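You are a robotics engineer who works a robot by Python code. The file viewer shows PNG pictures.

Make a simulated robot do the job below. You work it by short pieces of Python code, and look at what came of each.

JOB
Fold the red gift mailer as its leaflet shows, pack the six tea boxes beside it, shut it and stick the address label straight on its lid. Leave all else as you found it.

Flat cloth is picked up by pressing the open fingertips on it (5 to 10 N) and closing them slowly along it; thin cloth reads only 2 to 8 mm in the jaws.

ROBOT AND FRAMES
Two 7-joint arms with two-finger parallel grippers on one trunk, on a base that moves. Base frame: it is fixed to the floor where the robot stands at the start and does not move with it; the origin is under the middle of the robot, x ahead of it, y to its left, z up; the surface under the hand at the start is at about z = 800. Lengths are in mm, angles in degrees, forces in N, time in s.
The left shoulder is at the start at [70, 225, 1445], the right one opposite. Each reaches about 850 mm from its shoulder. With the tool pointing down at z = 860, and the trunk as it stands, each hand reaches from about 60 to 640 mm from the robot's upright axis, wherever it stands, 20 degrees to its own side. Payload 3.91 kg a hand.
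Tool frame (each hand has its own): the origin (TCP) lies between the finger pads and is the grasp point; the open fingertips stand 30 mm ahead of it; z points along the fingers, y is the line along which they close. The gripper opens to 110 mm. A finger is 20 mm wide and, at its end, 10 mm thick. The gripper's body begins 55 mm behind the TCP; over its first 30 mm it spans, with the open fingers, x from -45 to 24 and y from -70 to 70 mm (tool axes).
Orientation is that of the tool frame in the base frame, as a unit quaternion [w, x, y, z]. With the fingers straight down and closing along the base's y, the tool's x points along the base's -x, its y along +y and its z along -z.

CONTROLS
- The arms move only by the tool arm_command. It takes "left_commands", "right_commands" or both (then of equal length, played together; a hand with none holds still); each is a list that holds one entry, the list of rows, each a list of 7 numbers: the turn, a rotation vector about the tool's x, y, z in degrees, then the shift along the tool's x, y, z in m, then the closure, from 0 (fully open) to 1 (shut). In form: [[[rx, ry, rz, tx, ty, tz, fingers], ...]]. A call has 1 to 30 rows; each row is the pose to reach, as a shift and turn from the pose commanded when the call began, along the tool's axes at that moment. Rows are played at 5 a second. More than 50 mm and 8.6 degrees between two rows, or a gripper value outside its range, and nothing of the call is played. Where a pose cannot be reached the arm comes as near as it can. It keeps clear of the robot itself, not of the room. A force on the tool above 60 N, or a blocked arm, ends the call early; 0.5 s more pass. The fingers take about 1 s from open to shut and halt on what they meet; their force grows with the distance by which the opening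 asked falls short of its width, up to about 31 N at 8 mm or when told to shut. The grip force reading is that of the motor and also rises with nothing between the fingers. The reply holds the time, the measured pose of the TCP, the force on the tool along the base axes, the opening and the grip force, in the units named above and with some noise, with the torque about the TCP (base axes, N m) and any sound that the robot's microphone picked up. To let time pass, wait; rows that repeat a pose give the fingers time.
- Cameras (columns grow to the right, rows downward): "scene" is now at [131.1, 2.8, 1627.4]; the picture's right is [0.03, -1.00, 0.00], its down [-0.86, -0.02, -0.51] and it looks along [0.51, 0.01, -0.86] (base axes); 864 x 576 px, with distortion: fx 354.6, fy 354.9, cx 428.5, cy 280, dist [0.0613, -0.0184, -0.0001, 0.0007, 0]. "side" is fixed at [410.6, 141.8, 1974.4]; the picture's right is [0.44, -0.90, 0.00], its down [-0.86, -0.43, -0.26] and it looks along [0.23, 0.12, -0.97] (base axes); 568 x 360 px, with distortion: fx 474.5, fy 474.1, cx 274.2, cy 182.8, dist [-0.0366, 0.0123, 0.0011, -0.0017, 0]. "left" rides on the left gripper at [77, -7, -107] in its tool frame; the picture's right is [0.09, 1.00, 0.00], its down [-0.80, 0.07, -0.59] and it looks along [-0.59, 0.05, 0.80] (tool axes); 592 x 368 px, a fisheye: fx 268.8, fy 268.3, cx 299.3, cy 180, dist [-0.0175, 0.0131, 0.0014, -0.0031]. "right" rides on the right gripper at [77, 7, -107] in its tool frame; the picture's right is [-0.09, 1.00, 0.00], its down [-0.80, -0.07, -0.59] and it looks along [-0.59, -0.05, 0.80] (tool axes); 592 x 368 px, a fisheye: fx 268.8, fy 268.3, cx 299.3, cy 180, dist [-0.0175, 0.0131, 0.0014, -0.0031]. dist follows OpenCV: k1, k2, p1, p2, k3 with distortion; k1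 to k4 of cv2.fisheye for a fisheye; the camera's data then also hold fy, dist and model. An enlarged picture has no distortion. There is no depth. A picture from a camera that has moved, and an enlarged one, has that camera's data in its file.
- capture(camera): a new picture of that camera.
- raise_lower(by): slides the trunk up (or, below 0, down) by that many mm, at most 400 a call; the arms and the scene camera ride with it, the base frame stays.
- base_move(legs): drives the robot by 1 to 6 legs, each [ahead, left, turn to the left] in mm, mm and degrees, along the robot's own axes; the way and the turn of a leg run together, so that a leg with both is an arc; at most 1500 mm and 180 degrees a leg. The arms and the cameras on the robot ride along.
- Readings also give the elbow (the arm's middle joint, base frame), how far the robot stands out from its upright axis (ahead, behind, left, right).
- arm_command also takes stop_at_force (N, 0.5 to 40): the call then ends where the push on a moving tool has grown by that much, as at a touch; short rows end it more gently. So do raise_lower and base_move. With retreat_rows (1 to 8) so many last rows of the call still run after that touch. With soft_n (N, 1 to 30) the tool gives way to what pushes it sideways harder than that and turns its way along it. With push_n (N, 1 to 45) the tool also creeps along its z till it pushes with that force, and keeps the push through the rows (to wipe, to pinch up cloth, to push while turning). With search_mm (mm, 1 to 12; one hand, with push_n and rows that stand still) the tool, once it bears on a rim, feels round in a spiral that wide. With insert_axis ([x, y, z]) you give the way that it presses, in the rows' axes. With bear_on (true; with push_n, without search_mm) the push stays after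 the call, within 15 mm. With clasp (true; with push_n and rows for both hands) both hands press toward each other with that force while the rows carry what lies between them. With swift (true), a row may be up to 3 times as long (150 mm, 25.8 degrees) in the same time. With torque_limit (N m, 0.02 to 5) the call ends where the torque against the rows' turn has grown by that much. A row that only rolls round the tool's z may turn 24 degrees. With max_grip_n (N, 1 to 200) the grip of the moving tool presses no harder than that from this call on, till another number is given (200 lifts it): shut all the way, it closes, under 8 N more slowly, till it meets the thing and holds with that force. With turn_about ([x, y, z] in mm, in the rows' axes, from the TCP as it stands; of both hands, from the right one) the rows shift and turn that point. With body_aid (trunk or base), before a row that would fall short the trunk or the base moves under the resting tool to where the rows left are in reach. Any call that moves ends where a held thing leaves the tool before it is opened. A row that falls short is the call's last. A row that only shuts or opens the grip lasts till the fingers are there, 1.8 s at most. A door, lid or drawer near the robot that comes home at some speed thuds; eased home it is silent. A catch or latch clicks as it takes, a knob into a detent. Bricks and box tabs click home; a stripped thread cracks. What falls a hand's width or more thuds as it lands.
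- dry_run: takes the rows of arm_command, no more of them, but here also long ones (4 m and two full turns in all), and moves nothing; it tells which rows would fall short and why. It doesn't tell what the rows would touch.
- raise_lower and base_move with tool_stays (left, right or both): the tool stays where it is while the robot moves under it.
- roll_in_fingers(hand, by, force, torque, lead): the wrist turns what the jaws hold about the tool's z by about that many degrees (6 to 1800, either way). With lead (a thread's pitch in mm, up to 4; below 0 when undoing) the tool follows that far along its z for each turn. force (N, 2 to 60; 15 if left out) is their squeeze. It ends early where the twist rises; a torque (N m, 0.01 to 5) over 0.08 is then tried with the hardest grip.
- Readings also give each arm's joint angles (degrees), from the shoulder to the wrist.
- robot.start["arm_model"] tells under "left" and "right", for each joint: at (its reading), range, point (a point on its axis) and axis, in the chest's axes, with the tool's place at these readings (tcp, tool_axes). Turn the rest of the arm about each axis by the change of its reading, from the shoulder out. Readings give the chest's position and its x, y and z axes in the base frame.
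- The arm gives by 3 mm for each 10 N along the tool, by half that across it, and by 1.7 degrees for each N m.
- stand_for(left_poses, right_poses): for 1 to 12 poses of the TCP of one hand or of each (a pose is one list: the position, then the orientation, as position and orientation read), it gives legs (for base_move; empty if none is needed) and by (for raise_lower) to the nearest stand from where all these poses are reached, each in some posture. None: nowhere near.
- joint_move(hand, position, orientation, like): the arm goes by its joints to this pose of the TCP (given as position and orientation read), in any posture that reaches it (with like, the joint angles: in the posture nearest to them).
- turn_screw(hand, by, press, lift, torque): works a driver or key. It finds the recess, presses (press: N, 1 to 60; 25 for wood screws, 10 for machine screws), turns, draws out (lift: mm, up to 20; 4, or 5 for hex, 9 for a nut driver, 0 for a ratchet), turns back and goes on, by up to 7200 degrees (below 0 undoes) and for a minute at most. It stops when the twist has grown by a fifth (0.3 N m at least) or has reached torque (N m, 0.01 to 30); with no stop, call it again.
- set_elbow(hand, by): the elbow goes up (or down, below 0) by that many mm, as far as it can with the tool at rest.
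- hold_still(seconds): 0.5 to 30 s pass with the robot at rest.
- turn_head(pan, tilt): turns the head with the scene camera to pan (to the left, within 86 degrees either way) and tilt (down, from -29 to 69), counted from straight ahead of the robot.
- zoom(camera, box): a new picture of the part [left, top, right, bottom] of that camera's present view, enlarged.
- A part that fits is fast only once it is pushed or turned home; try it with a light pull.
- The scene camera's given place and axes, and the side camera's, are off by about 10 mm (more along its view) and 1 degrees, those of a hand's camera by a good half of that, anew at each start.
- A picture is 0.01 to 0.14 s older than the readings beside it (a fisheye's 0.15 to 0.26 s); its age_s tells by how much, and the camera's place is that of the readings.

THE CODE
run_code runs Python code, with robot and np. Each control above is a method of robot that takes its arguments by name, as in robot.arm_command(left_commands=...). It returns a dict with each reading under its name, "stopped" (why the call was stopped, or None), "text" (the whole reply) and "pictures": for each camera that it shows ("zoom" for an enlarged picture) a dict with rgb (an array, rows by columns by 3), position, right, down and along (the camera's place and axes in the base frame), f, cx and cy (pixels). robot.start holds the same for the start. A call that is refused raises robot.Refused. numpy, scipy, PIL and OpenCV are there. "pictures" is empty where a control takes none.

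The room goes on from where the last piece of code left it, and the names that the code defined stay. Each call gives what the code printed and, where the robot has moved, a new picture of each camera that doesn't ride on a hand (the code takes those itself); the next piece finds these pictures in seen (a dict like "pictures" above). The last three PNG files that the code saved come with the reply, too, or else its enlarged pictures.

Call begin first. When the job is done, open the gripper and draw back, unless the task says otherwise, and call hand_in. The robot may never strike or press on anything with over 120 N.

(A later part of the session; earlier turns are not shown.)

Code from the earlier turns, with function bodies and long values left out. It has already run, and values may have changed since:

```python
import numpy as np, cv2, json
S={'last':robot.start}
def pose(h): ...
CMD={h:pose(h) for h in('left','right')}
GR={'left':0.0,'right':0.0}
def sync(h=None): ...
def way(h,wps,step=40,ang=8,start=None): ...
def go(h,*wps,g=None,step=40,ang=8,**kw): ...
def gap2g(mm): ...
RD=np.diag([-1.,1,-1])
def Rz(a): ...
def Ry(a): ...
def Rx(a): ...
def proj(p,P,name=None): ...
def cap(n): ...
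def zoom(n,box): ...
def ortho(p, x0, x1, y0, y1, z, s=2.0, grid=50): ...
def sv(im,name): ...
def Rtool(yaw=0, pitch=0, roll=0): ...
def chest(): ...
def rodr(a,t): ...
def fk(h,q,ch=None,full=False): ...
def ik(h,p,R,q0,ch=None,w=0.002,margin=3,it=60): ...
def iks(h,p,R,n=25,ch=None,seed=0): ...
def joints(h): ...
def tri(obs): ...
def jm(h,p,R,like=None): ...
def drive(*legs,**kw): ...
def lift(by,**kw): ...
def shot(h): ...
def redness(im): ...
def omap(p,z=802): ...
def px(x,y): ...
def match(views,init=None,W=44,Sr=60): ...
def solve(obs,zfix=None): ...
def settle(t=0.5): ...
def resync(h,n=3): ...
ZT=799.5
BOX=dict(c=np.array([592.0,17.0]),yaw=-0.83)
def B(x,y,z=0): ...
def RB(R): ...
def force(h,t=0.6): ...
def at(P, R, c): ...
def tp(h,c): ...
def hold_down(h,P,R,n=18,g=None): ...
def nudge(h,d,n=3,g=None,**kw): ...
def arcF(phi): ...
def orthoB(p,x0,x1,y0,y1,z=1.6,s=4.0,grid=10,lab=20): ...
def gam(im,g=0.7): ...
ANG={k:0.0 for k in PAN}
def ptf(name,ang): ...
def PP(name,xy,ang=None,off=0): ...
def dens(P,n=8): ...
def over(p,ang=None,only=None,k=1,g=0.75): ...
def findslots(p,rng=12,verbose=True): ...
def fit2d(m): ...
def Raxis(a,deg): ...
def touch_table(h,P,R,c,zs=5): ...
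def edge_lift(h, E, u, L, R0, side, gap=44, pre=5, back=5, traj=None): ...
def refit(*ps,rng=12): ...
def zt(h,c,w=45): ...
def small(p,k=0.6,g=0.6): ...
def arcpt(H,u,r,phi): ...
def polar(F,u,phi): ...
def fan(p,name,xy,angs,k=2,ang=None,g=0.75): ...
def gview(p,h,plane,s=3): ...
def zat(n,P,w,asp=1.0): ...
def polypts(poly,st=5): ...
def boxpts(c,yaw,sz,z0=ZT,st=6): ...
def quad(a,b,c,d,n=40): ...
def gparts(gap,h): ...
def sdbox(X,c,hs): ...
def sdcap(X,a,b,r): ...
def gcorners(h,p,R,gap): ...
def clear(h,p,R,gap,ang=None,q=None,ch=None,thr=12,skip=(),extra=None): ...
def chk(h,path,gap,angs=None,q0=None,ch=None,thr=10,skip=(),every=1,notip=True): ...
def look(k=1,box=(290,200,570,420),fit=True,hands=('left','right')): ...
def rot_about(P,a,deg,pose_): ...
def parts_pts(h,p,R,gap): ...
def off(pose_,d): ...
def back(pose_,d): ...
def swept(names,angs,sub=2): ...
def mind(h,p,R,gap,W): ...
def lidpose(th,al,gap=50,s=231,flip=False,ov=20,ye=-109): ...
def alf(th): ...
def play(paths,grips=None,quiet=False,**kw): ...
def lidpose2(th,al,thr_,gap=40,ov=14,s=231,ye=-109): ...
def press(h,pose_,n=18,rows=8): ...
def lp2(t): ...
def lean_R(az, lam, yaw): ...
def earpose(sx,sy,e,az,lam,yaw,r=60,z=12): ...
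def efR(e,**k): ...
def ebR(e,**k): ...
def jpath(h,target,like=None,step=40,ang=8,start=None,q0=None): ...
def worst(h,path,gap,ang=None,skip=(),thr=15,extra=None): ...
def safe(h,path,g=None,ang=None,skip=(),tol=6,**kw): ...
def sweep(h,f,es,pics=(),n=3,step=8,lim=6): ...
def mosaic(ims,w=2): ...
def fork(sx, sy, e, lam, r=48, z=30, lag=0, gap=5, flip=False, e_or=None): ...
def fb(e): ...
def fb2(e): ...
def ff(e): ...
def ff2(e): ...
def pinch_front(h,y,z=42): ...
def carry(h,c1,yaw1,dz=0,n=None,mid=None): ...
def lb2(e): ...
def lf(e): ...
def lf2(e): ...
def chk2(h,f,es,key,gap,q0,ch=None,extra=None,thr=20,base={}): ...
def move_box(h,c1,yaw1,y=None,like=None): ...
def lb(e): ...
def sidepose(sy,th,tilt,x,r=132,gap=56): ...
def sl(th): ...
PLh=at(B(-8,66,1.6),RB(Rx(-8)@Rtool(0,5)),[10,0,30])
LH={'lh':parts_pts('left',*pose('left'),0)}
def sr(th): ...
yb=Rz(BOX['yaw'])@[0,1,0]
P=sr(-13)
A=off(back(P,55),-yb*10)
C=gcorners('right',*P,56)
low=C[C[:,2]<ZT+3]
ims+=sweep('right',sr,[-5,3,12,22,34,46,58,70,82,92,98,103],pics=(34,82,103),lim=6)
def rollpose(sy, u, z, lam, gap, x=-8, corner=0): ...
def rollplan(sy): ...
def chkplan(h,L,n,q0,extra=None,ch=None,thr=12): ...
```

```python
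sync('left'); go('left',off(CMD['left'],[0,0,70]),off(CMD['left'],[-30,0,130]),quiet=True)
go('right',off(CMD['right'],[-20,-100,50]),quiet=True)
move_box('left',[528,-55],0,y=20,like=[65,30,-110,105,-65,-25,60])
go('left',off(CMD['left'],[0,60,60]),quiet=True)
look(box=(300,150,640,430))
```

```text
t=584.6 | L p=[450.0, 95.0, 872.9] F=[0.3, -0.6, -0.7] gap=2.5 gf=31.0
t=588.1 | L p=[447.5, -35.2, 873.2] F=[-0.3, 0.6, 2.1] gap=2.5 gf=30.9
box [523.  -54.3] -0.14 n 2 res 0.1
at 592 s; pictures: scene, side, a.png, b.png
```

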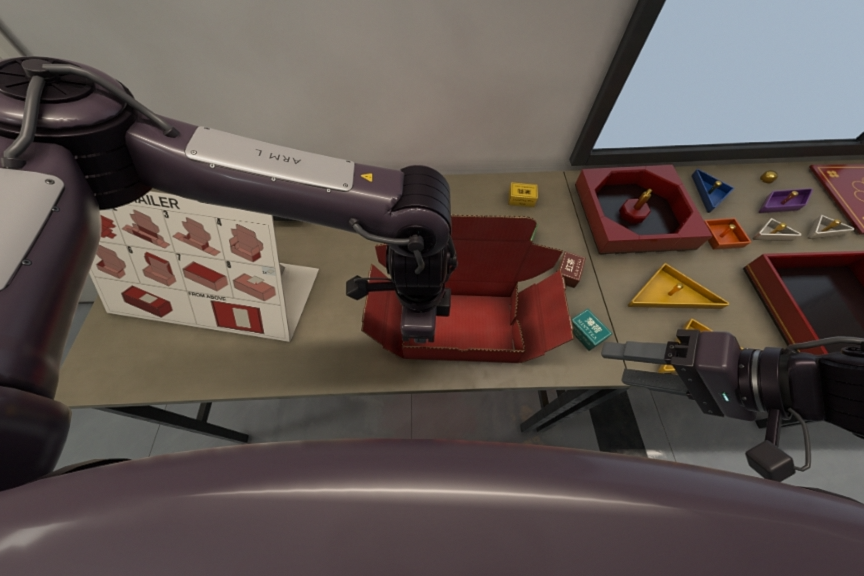

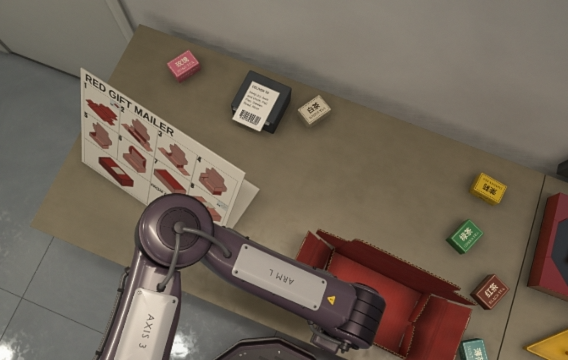

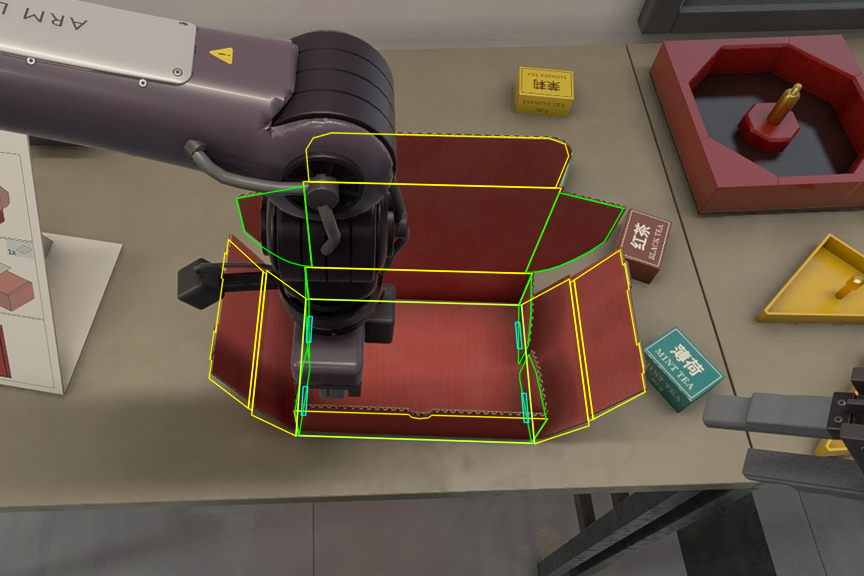

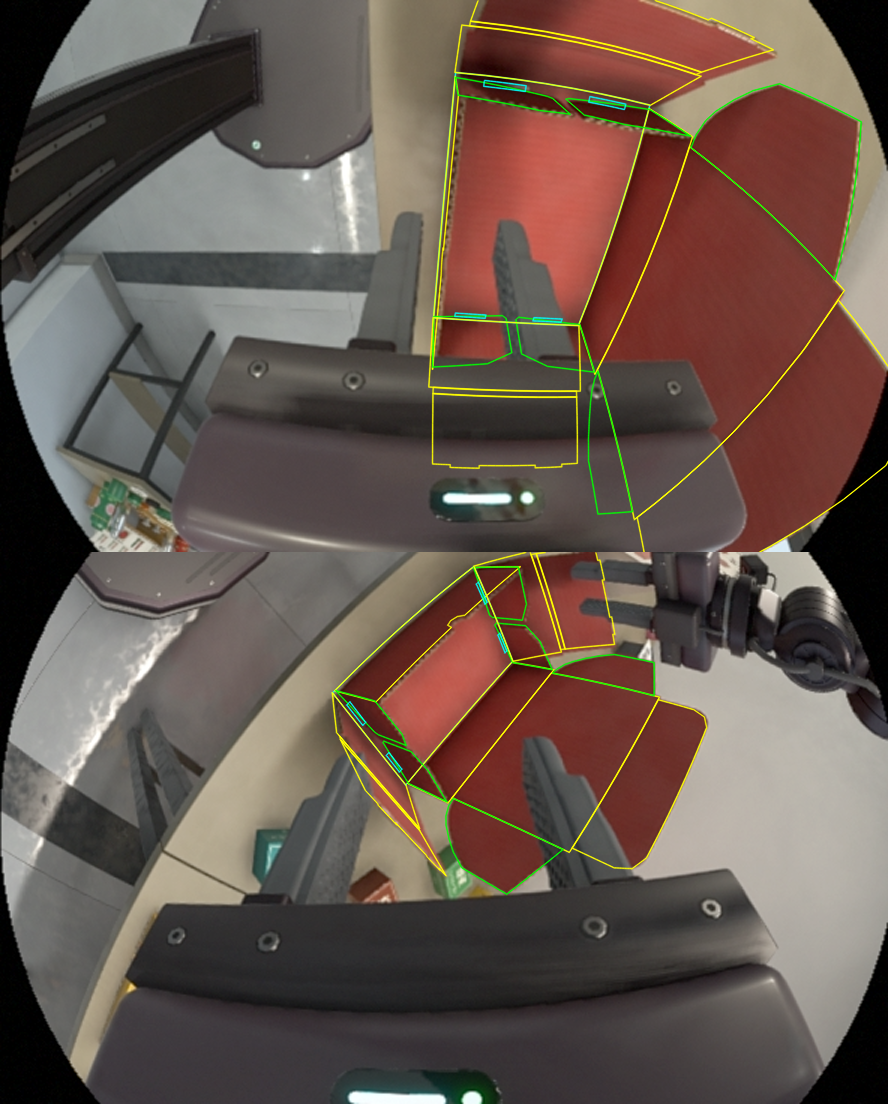

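```python
ANG.update(front=92,ebL=96,efL=95)
PLh=at(B(-8,68,1.6),RB(Rx(-10)@Rtool(0,5)),[10,0,30])
safe('left',jpath('left',off(PLh,[0,0,130]),[64,25,-105,80,-52,-11,140]),g=1.0)
safe('left',way('left',[off(PLh,[0,0,25])],step=20)); resync('left',1)
press('left',PLh,26); print(joints('left'))
LH={'lh':parts_pts('left',*pose('left'),0)}
L=rollplan(-1)
safe('right',jpath('right',off(L[0][1],[0,-20,70]),[60,65,-108,105,-25,-5,125]),g=gap2g(56))
chkplan('right',L,'R',joints('right'),LH)
look(box=(300,150,640,430));
```

```text
t=594.9 | L p=[522.6, 20.0, 961.2] F=[-0.2, 0.2, -0.8] gap=0.2 gf=24.6
t=597.2 | L p=[521.7, 19.9, 856.6] F=[0.0, -0.5, 0.2] gap=0.2 gf=24.3
t=600.9 | L p=[523.3, 19.7, 834.1] F=[-3.8, 4.5, 26.6] gap=0.2 gf=24.0
[  62.6   18.4 -105.2   76.2  -48.9  -17.5  143. ]
t=603.0 | R p=[514.1, -324.2, 976.2] F=[-0.1, 0.0, 0.0] gap=55.5 gf=0.1
th52 [ 514. -303.  907.] gap56 e0 [ 62.  64. -95.  84. -50.  17. 109.] []
th62 [ 514. -285.  919.] gap56 e0 [ 62.  64. -94.  88. -50.  15. 112.] [(1.3, 'tip+', 'inR'), (4.0, 'fing+', 'inR')]
th72 [ 514. -265.  927.] gap56 e0 [ 63.  64. -93.  91. -51.  13. 115.] [(-0.1, 'tip+', 'inR'), (6.7, 'fing+', 'inR')]
th82 [ 515. -243.  932.] gap56 e0 [ 63.  62. -93.  93. -51.  11. 118.] [(0.3, 'tip+', 'inR'), (10.3, 'fing+', 'inR')]
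th90 [ 515. -226.  933.] gap56 e0 [ 63.  61. -92.  94. -51.  10. 120.] [(0.6, 'tip+', 'inR')]
psi15 [ 515. -210.  934.] gap56 e0 [ 63.  60. -92.  95. -50.   8. 121.] [(-0.2, 'tip+', 'inR')]
psi30 [ 515. -197.  930.] gap56 e0 [ 63.  57. -93.  95. -51.   5. 124.] [(-0.4, 'tip+', 'inR')]
psi45 [ 515. -186.  924.] gap56 e0 [ 63.  55. -93.  95. -52.   2. 125.] [(-0.5, 'tip+', 'inR')]
psi60 [ 515. -177.  915.] gap56 e0 [ 63.  52. -94.  94. -52.  -1. 127.] [(-1.5, 'tip+', 'inR')]
psi75 [ 515. -171.  904.] gap56 e0 [ 62.  50. -94.  93. -52.  -3. 127.] [(-2.8, 'tip+', 'inR'), (10.1, 'tip-', 'outR'), (11.8, 'tip-', 'spR')]
psi90 [ 515. -164.  896.] gap61 e0 [ 62.  49. -95.  92. -51.  -3. 127.] [(0.9, 'tip+', 'inR'), (5.0, 'tip-', 'outR'), (10.0, 'tip-', 'spR')]
psi102 [ 515. -162.  887.] gap57 e0 [ 61.  48. -95.  90. -50.  -4. 127.] [(0.9, 'tip+', 'inR'), (1.9, 'tip-', 'outR'), (9.5, 'tip-', 'spR'), (10.1, 'tip-', 'efR'), (11.7, 'tip-', 'ebR')]
psi114 [ 515. -162.  878.] gap54 e0 [ 61.  46. -96.  89. -51.  -5. 127.] [(0.9, 'tip+', 'inR'), (1.6, 'tip-', 'outR'), (10.1, 'tip-', 'efR'), (10.7, 'fing-', 'outR'), (11.2, 'fing-', 'spR')]
psi126 [ 515. -161.  870.] gap50 e0 [ 61.  43. -97.  88. -53.  -9. 129.] [(1.8, 'tip-', 'outR'), (2.2, 'tip+', 'inR'), (8.6, 'fing-', 'outR'), (10.3, 'tip-', 'efR'), (10.5, 'fing-', 'spR')]
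psi138 [ 515. -161.  862.] gap45 e0 [ 62.  40. -98.  86. -56. -13. 131.] [(0.9, 'tip+', 'inR'), (1.7, 'tip-', 'outR'), (6.1, 'fing-', 'outR'), (8.1, 'fing-', 'spR'), (10.3, 'tip-', 'efR')]
psi150 [ 515. -162.  855.] gap37 e0 [ 62.  37. -99.  84. -58. -16. 134.] [(1.5, 'tip-', 'outR'), (1.7, 'tip+', 'inR'), (3.5, 'fing-', 'outR'), (4.7, 'fing-', 'spR'), (10.2, 'tip-', 'efR')]
psi160 [ 515. -164.  850.] gap28 e0 [  63.   34. -100.   82.  -61.  -19.  136.] [(0.9, 'tip+', 'inR'), (1.2, 'fing-', 'outR'), (1.2, 'fing-', 'spR'), (1.2, 'tip-', 'outR'), (7.6, 'fing-', 'inR')]
psi168 [ 515. -168.  847.] gap21 e0 [  62.   34. -101.   82.  -61.  -19.  135.] [(0.9, 'tip+', 'inR'), (1.2, 'fing-', 'outR'), (1.2, 'fing-', 'spR'), (1.2, 'tip-', 'outR'), (7.0, 'fing+', 'inR')]
psi174 [ 515. -171.  846.] gap15 e0 [  62.   34. -101.   82.  -60.  -19.  135.] [(0.9, 'tip+', 'inR'), (1.2, 'fing-', 'outR'), (1.2, 'fing-', 'spR'), (1.2, 'tip-', 'outR'), (3.3, 'fing+', 'efR')]
psi180 [ 515. -174.  845.] gap8 e0 [  62.   35. -101.   82.  -60.  -18.  134.] [(-2.7, 'fing+', 'efR'), (-2.7, 'tip+', 'efR'), (0.8, 'fing+', 'inR'), (0.8, 'fing+', 'spR'), (0.8, 'tip+', 'inR')]
few slots []
at 603 s; pictures: scene, side, a.png, b.png
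```

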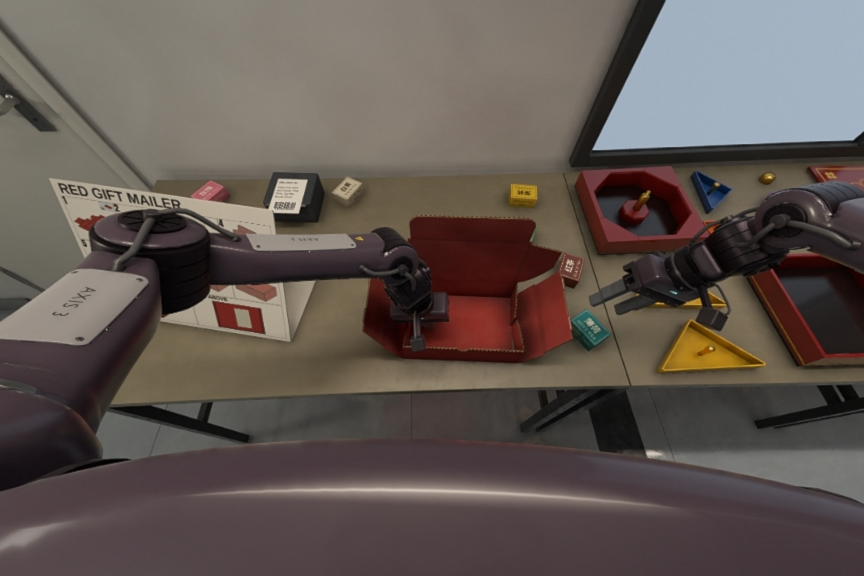

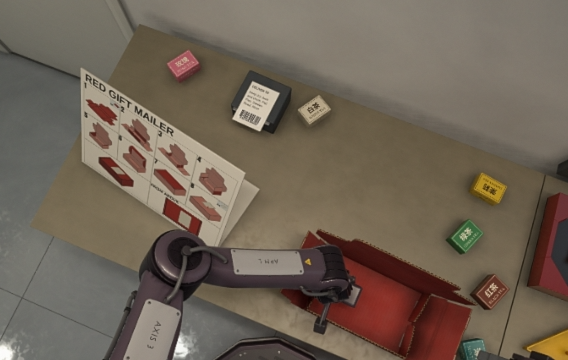

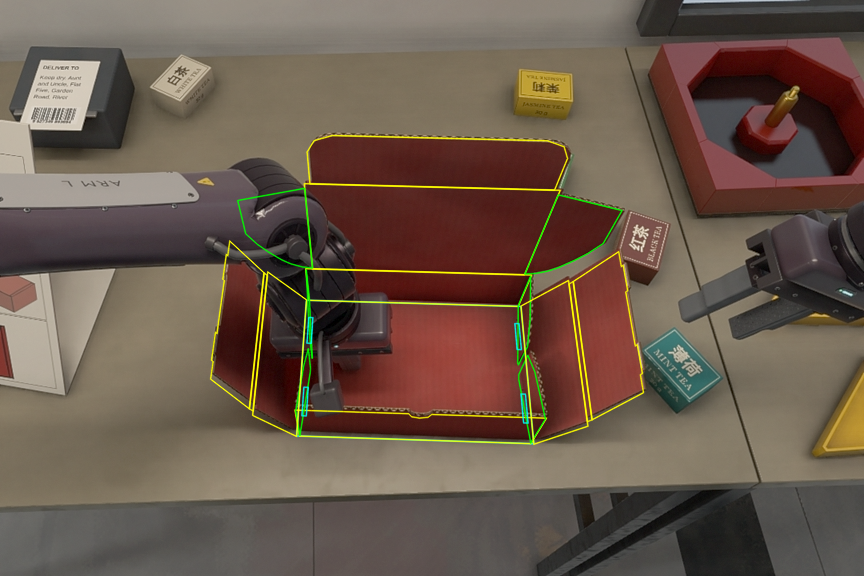

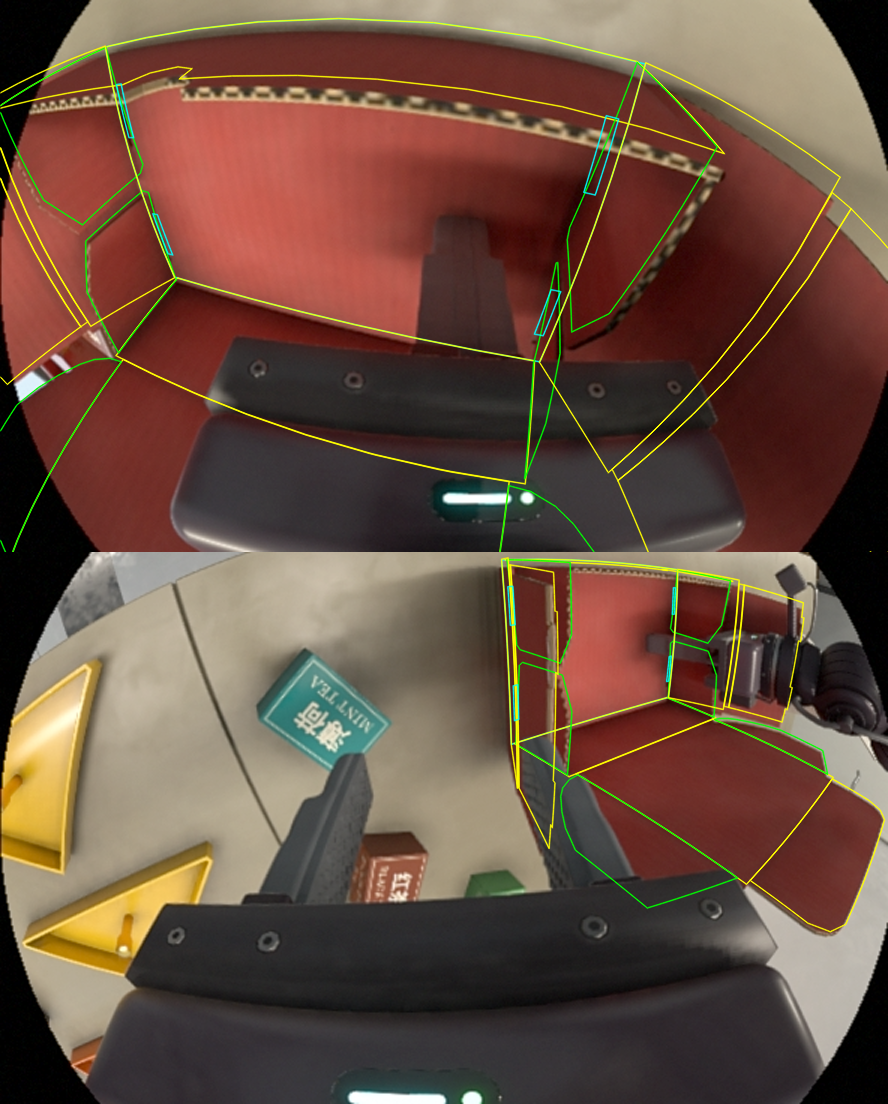

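```python
BOX['c']=np.array([525,-54.5])
def runplan(h,L,pics=(),lim=12,n=4,n_=''):
    ims=[]; o='left' if h=='right' else 'right'
    for nm,P,gap,a in L:
        g0=GR[h]; g1=gap2g(gap); path=way(h,[P],step=5,ang=3); m=len(path)
        gs=list(np.linspace(g0,g1,m+1)[1:])+[g1]*n
        r=play({h:path+[path[-1]]*n},{h:gs},quiet=True); F=np.array(r[h+'_mean force'])
        print(nm,F,r[h+'_position'],'gap %.1f/%.1f gf %.1f'%(r[h+'_finger_gap'],gap,r[h+'_grip_force']),'other',r[o+'_ft_force'])
        if nm in pics: ims.append(over(cap(h),{k+n_:v for k,v in a.items()},only=['out'+n_,'sp'+n_,'in'+n_]))
        if np.linalg.norm(F)>lim or r['stopped']: print('force limit'); break
    return ims
L=rollplan(-1); resync('right',2)
go('right',off(L[0][1],[0,-15,30]),L[0][1],step=15,quiet=True)
ims=runplan('right',L[1:13],pics=('psi30','psi75','psi90','psi114'),n_='R')
sv(mosaic(ims),'b.png'); sv(gam(cap('left')['rgb']),'a.png')
```

```text
th62 [-0.  -0.  -0.1] [515.7, -283.8, 918.3] gap 55.5/56.0 gf 0.0 other [-3.5, 3.4, 25.5]
th72 [-0.3 -0.4  0.1] [516.6, -264.7, 927.7] gap 55.5/56.0 gf 0.0 other [-3.5, 4.5, 25.6]
th82 [-0.  -0.4 -0.2] [515.1, -243.7, 932.0] gap 55.6/56.0 gf 0.0 other [-3.4, 3.7, 26.1]
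th90 [ 0.4 -0.7  0.4] [515.7, -226.5, 932.5] gap 55.6/56.0 gf 0.0 other [-4.3, 5.1, 25.5]
psi15 [ 0.1 -1.3 -0.9] [516.2, -210.1, 933.2] gap 55.3/56.0 gf 0.0 other [-2.3, 4.9, 26.3]
psi30 [ 0.2 -2.5 -0.2] [515.0, -197.0, 929.2] gap 55.2/56.0 gf 0.1 other [-2.7, 4.9, 25.2]
psi45 [ 0.1 -3.2  0.1] [515.8, -186.7, 923.4] gap 55.2/56.0 gf 0.1 other [-2.5, 5.4, 26.6]
psi60 [-1.  -3.   1.1] [515.6, -178.4, 915.1] gap 55.3/56.0 gf 0.0 other [-2.2, 4.8, 25.8]
psi75 [ 0.1 -2.   2.3] [514.6, -171.0, 905.4] gap 55.5/56.0 gf 0.1 other [-3.0, 4.7, 25.6]
psi90 [ 0.1 -0.5  1.8] [514.1, -163.1, 897.4] gap 61.6/61.3 gf 0.3 other [-3.3, 4.2, 26.5]
psi102 [ 0.1 -0.7  2.9] [515.8, -163.1, 887.2] gap 56.5/56.8 gf 1.0 other [-2.8, 3.5, 24.6]
psi114 [ 0.3 -0.6  0.7] [515.7, -162.3, 878.8] gap 53.1/54.4 gf 2.6 other [-2.3, 3.3, 25.1]
at 626 s; pictures: scene, side, b.png, a.png
```

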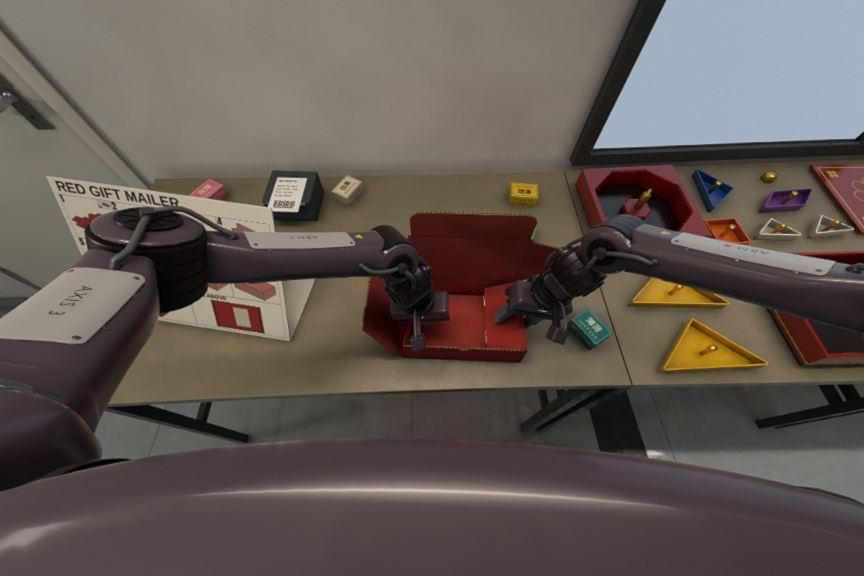

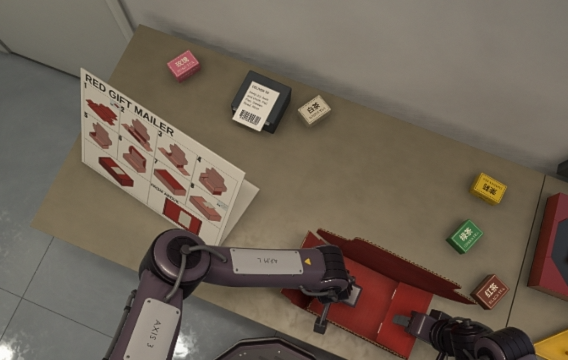

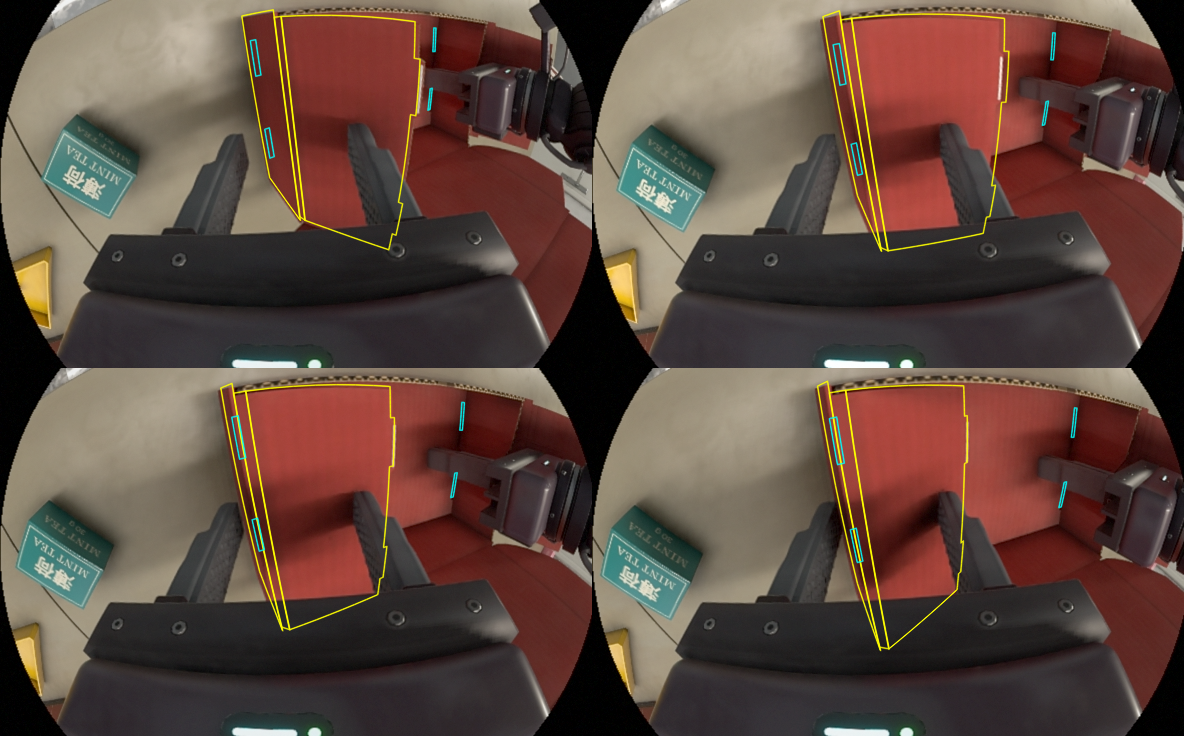

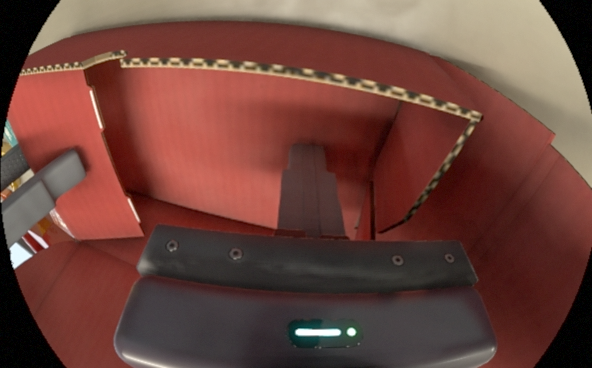

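```python
ims=runplan('right',L[13:],pics=('psi150','psi168','psi174','psi180'),n_='R')
print(S['last']['text'][-600:])
sv(mosaic(ims),'b.png'); sv(gam(zat('left',B(0,-116,20),70,1.3)['rgb'],0.6),'a.png')
```

```text
t=626.7 | R p=[516.9, -161.3, 872.5] F=[0.0, -0.1, 0.3] gap=50.0 gf=1.8 STOP:stopped in row 4 (right hand): the held thing left the tool; the commanded pose is now the measured one
psi126 [-0.8 -2.3  5.3] [516.9, -161.3, 872.5] gap 50.0/50.2 gf 1.8 other [-2.5, 3.9, 25.4]
force limit
03, -0.05]
right_finger_gap: 50.0
right_grip_force: 1.8
right_joint angles: [62.8, 44.5, -98.0, 90.1, -52.8, -8.8, 129.9]
right_elbow: [351.8, -422.5, 1260.1]
right joints allow a turn about the tool's z of: [50.0, -320.0]
trunk travel left (down, up): [-861.0, 79.0]
robot x, y, heading: [77.9, 0.2, -0.1]
stands out: [500.0, 265.0, 377.0, 493.0]
chest position: [81.0, 0.1, 1365.4]
chest axes: [[1.0, -0.0001, -0.0014], [0.0001, 1.0, 0.0003], [0.0014, -0.0003, 1.0]]
head pan, tilt: [1.5, 58.9]
stopped in row 4 (right hand): the held thing left the tool; the commanded pose is now the measured one
Traceback (most recent call last):
  File "code72", line 4, in <module>
    sv(mosaic(ims),'b.png'); sv(gam(zat('left',B(0,-116,20),70,1.3)['rgb'],0.6),'a.png')
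       ~~~~~~^^^^^
  File "code48", line 41, in mosaic
    ims=list(ims)+[np.zeros_like(ims[0])]*((-len(ims))%w); return np.vstack([np.hstack(ims[i:i+w]) for i in range(0,len(ims),w)])
                                 ~~~^^^
IndexError: list index out of range
at 627 s; pictures: scene, side
```

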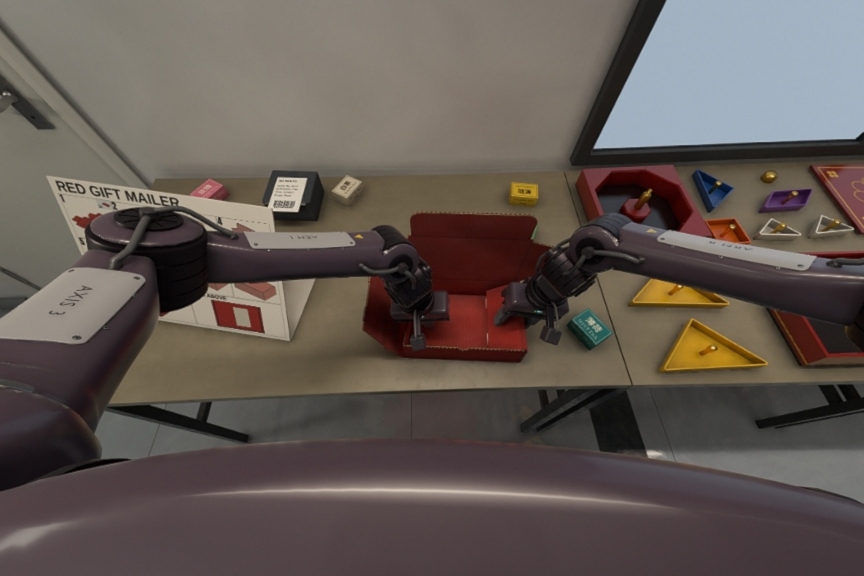

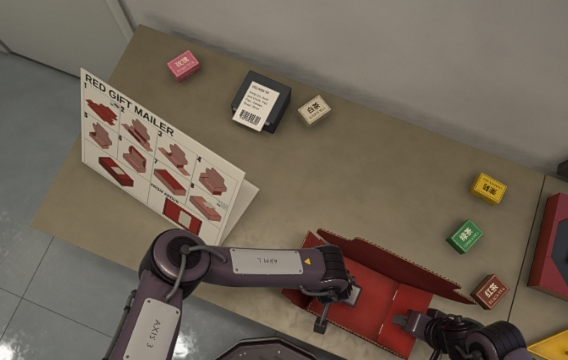

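```python
a={'outR':90,'spR':62,'inR':62}
im0=over(cap('right'),a,only=['outR','spR','inR'])
resync('right',1)
def runplan2(h,L,**k):
    ims=[]
    for it in L:
        for tr in range(3):
            ims+=runplan(h,[it],**k)
            if not S['last']['stopped']: break
        if S['last']['stopped'] or np.linalg.norm(S['last'][h+'_mean force'])>k.get('lim',12): break
    return ims
ims=[im0]+runplan2('right',L[13:17],pics=('psi138','psi150','psi160'),n_='R')
sv(mosaic(ims),'b.png'); sv(gam(zat('left',B(0,-116,20),70,1.3)['rgb'],0.6),'a.png')
```

```text
psi126 [ 0.2 -0.1  3.7] [516.7, -162.0, 868.9] gap 49.5/50.2 gf 1.1 other [-3.8, 4.0, 25.4]
psi138 [-0.5  0.7  3. ] [517.4, -161.5, 862.3] gap 44.7/44.5 gf 0.2 other [-2.6, 3.8, 24.8]
psi150 [-0.3  0.3  3. ] [515.7, -162.5, 855.1] gap 37.2/36.8 gf 1.2 other [-2.6, 2.8, 25.0]
psi160 [-0.2 -0.4  2.1] [515.3, -164.0, 850.6] gap 28.4/28.2 gf 1.5 other [-2.2, 4.1, 25.4]
at 632 s; pictures: scene, side, b.png, a.png
```

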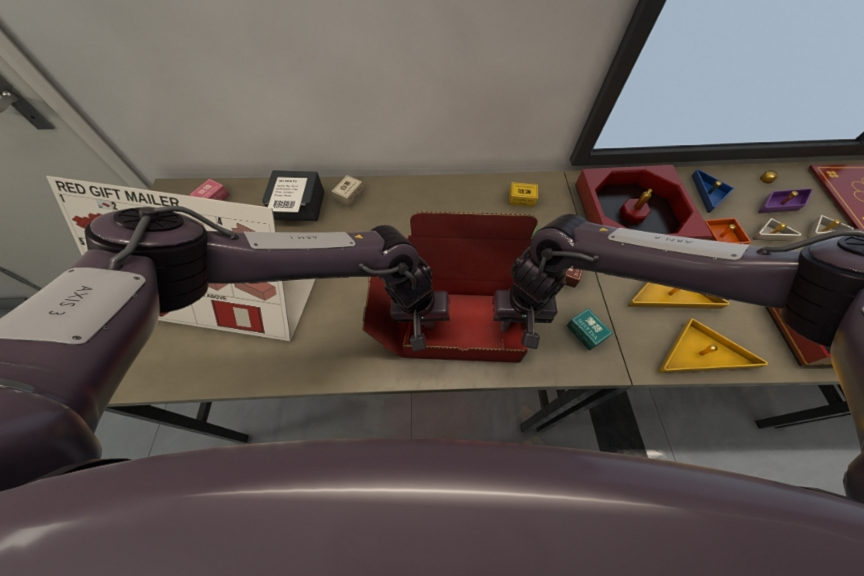

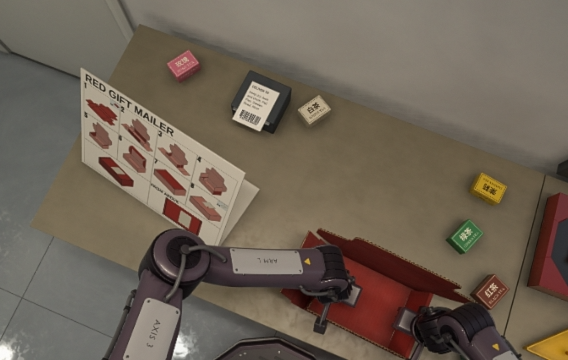

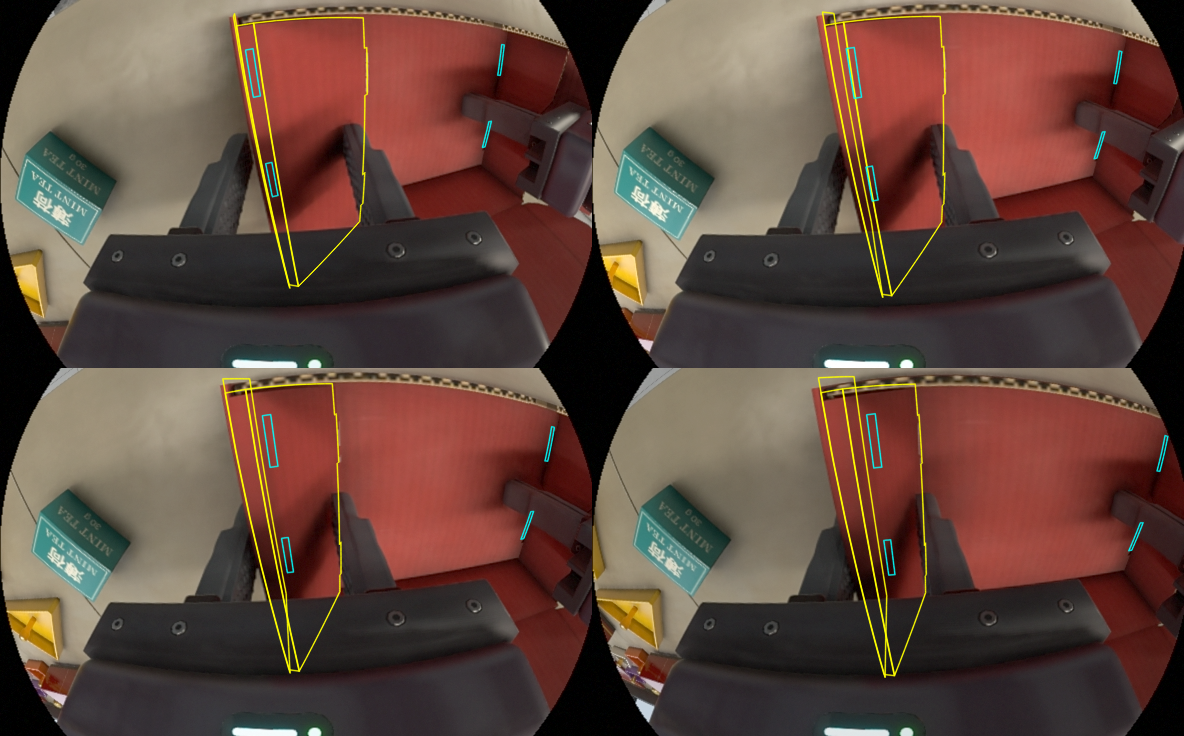

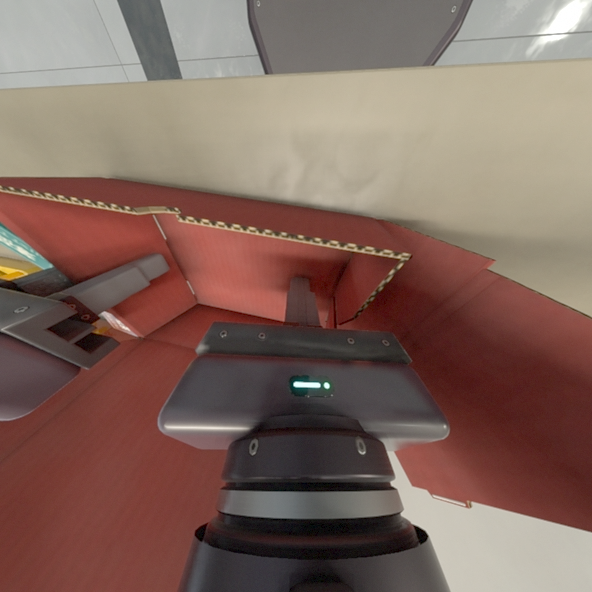

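```python
ims=runplan2('right',L[17:],pics=('psi168','psi174','psi180'),n_='R')
print(S['last']['text'][-300:])
ims.append(gam(cap('left')['rgb']))
sv(mosaic(ims),'b.png')
```

```text
psi168 [-2.2  1.8  7.6] [516.4, -167.9, 850.6] gap 25.1/20.5 gf 15.4 other [-2.3, 2.7, 25.0]
psi174 [-3.   2.6 11.8] [515.9, -168.5, 850.4] gap 22.1/14.5 gf 29.5 other [-2.4, 3.2, 27.4]
force limit
ool's z of: [40.0, -330.0]
trunk travel left (down, up): [-861.0, 79.0]
robot x, y, heading: [77.9, 0.2, -0.1]
stands out: [511.0, 265.0, 377.0, 461.0]
chest position: [79.3, 0.7, 1365.6]
chest axes: [[1.0, -0.0001, 0.0001], [0.0001, 1.0, -0.0004], [-0.0001, 0.0004, 1.0]]
head pan, tilt: [1.5, 58.9]
at 635 s; pictures: scene, side, b.png
```

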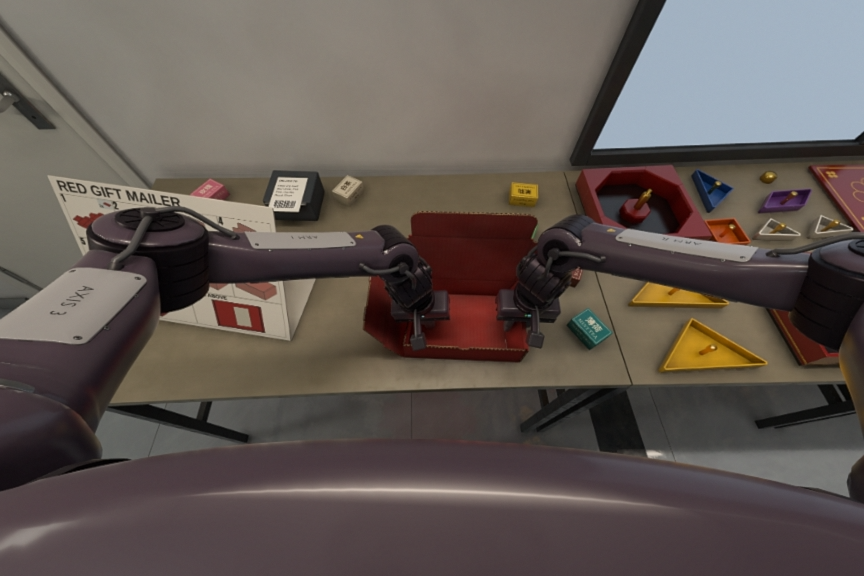

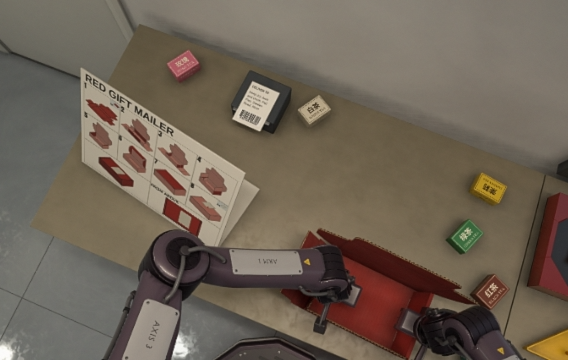

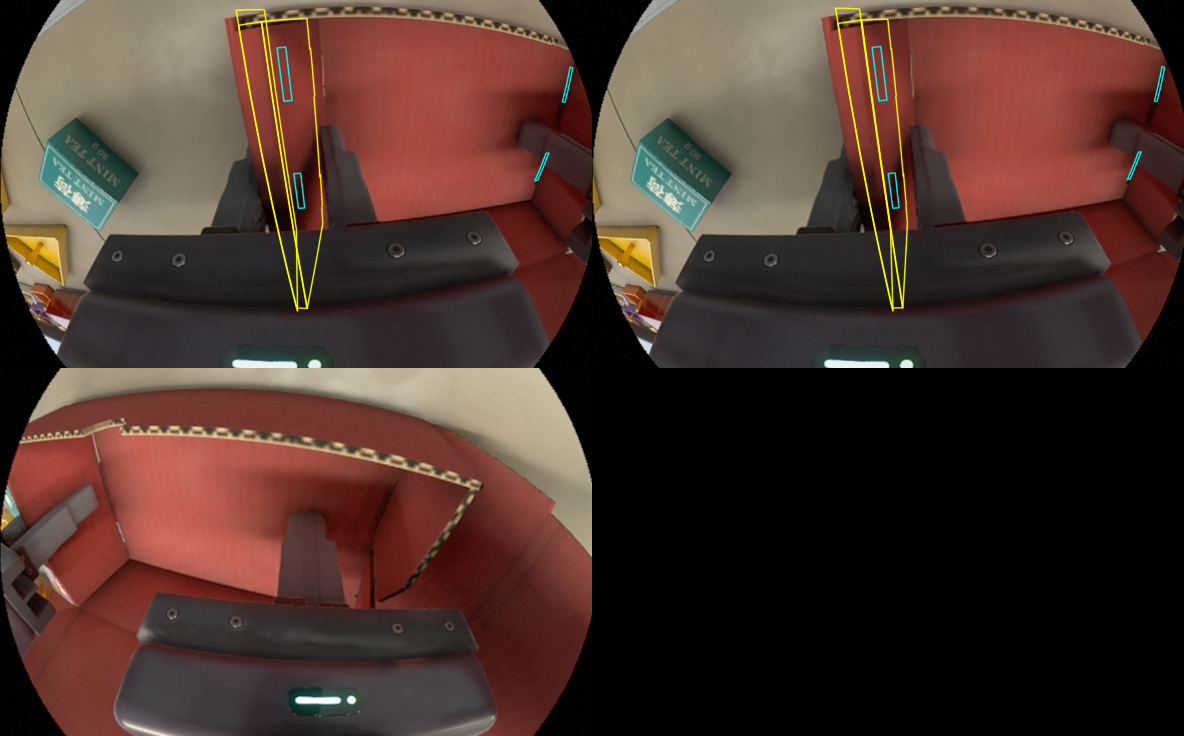

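```python
h='right'
def squeeze_home(h,sy,steps=10,over_=5,fz=-1.5,x=-8):
    for i in range(steps):
        r=S['last']; gap=r[h+'_finger_gap']; F=np.array(r.get(h+'_mean force',r[h+'_ft_force']))
        p,R=CMD[h]; dz=np.clip((F[2]-fz)*0.25,-1,2.0)
        tgt=B(x,sy*(123-(gap/2-1.2)),0); tgt[2]=p[2]+dz
        gc=max(6.5,gap-over_)
        r=play({h:[(tgt,R)]*4},{h:gap2g(gc)},quiet=True)
        print(i,r[h+'_mean force'],r[h+'_position'],'gap',r[h+'_finger_gap'],'gf',r[h+'_grip_force'])
        if r[h+'_finger_gap']<10.5: break
squeeze_home('right',-1,6)
sv(np.vstack([over(cap('right'),{'outR':90,'spR':85,'inR':85},only=['outR','spR','inR'],k=1.5),cv2.resize(gam(cap('left')['rgb']),None,fx=1.5,fy=1.5)]),'b.png')
```

```text
0 [-2.09, -2.15, 7.72] [515.9, -168.3, 850.4] gap 22.3 gf 18.7
1 [-0.85, -1.89, 3.32] [516.0, -168.2, 850.4] gap 22.3 gf 18.3
2 [-0.34, -1.08, 0.42] [516.0, -168.2, 850.4] gap 22.2 gf 18.5
3 [0.2, -0.94, -3.38] [516.0, -168.2, 850.5] gap 22.1 gf 18.1
4 [-0.56, -1.73, -0.33] [516.1, -168.2, 850.5] gap 22.0 gf 17.3
5 [-0.32, -1.47, 0.11] [516.1, -168.3, 850.5] gap 21.8 gf 17.4
at 640 s; pictures: scene, side, b.png
```

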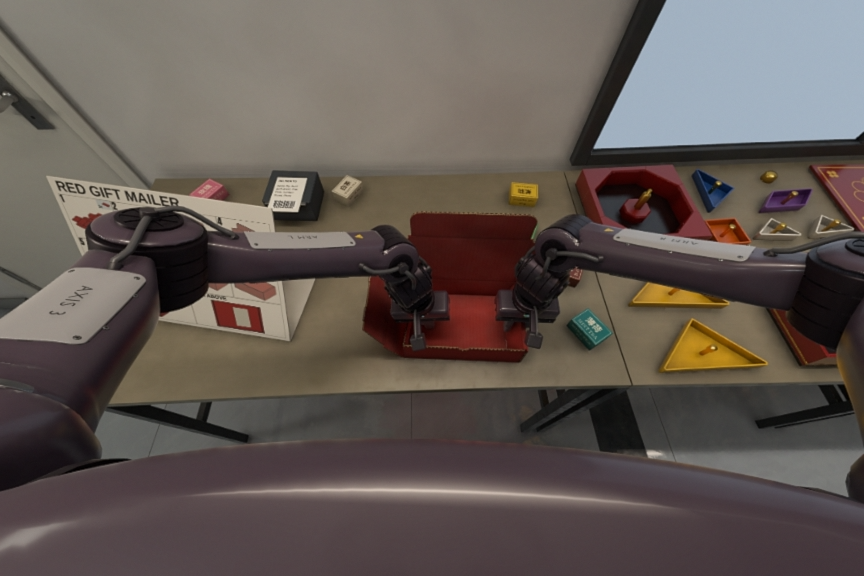

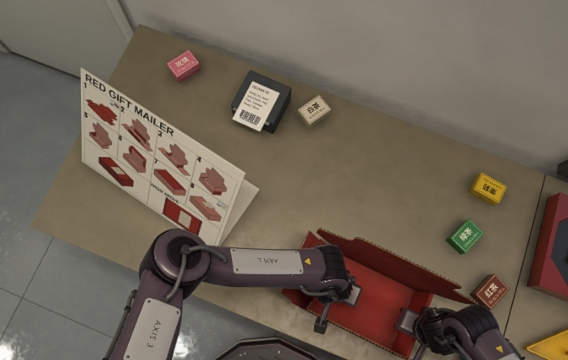

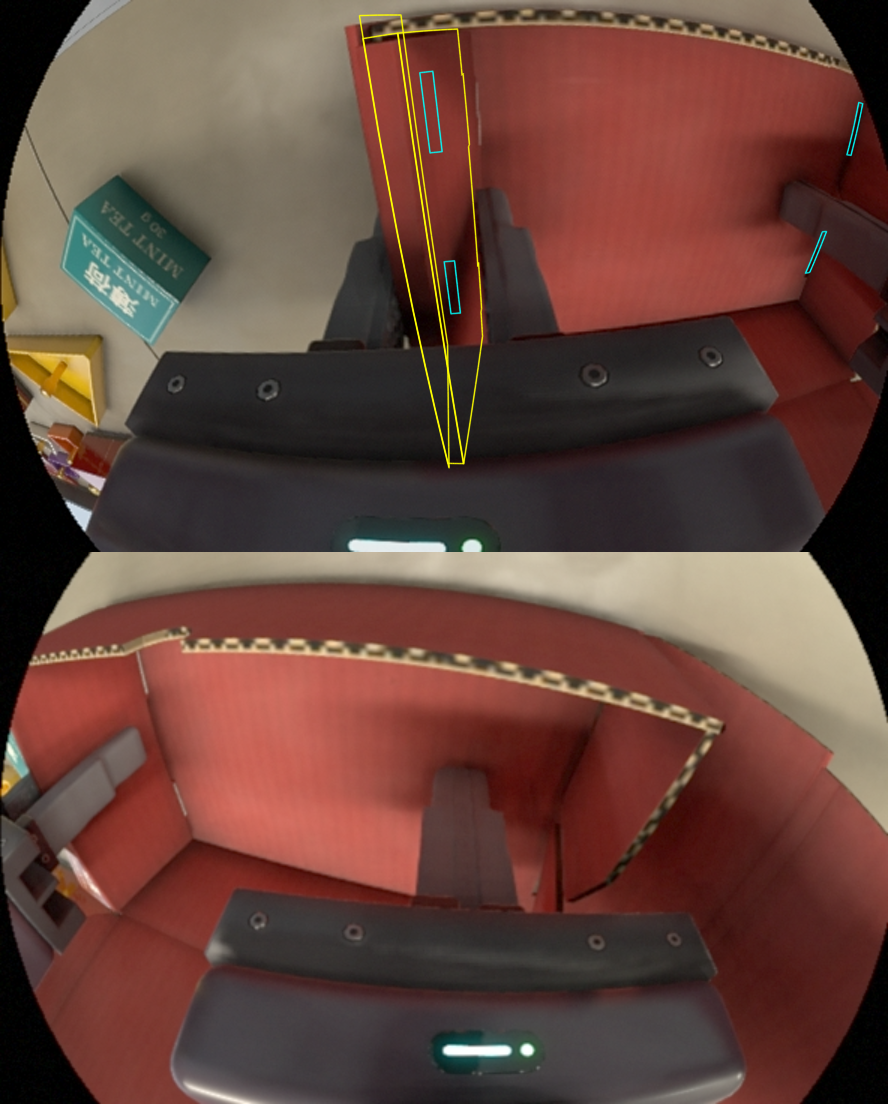

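```python
def zpt(n,P,w):
    p=cap(n); uv=proj(p,P)[0]; H_,W_=p['rgb'].shape[:2]
    u=np.clip(uv[0],w,W_-w); v=np.clip(uv[1],w,H_-w); return zoom(n,[u-w,v-w,u+w,v+w])
a={'outR':90,'spR':82,'inR':82}
p1=zpt('right',B(-76,-119,73),30); p2=zpt('left',B(42,-98,2),30); p3=zpt('scene',B(-76,-119,60),25); p4=zpt('left',B(60,-115,70),35)
f=lambda p:cv2.resize(gam(p['rgb'],0.55),(592,592*p['rgb'].shape[0]//p['rgb'].shape[1]))
sv(np.hstack([f(p1),f(p2)]),'a.png'); sv(gam(p3['rgb'],0.55),'b.png'); sv(gam(p4['rgb'],0.55),'c.png')
```

```text
at 640 s; pictures: a.png, b.png, c.png
```

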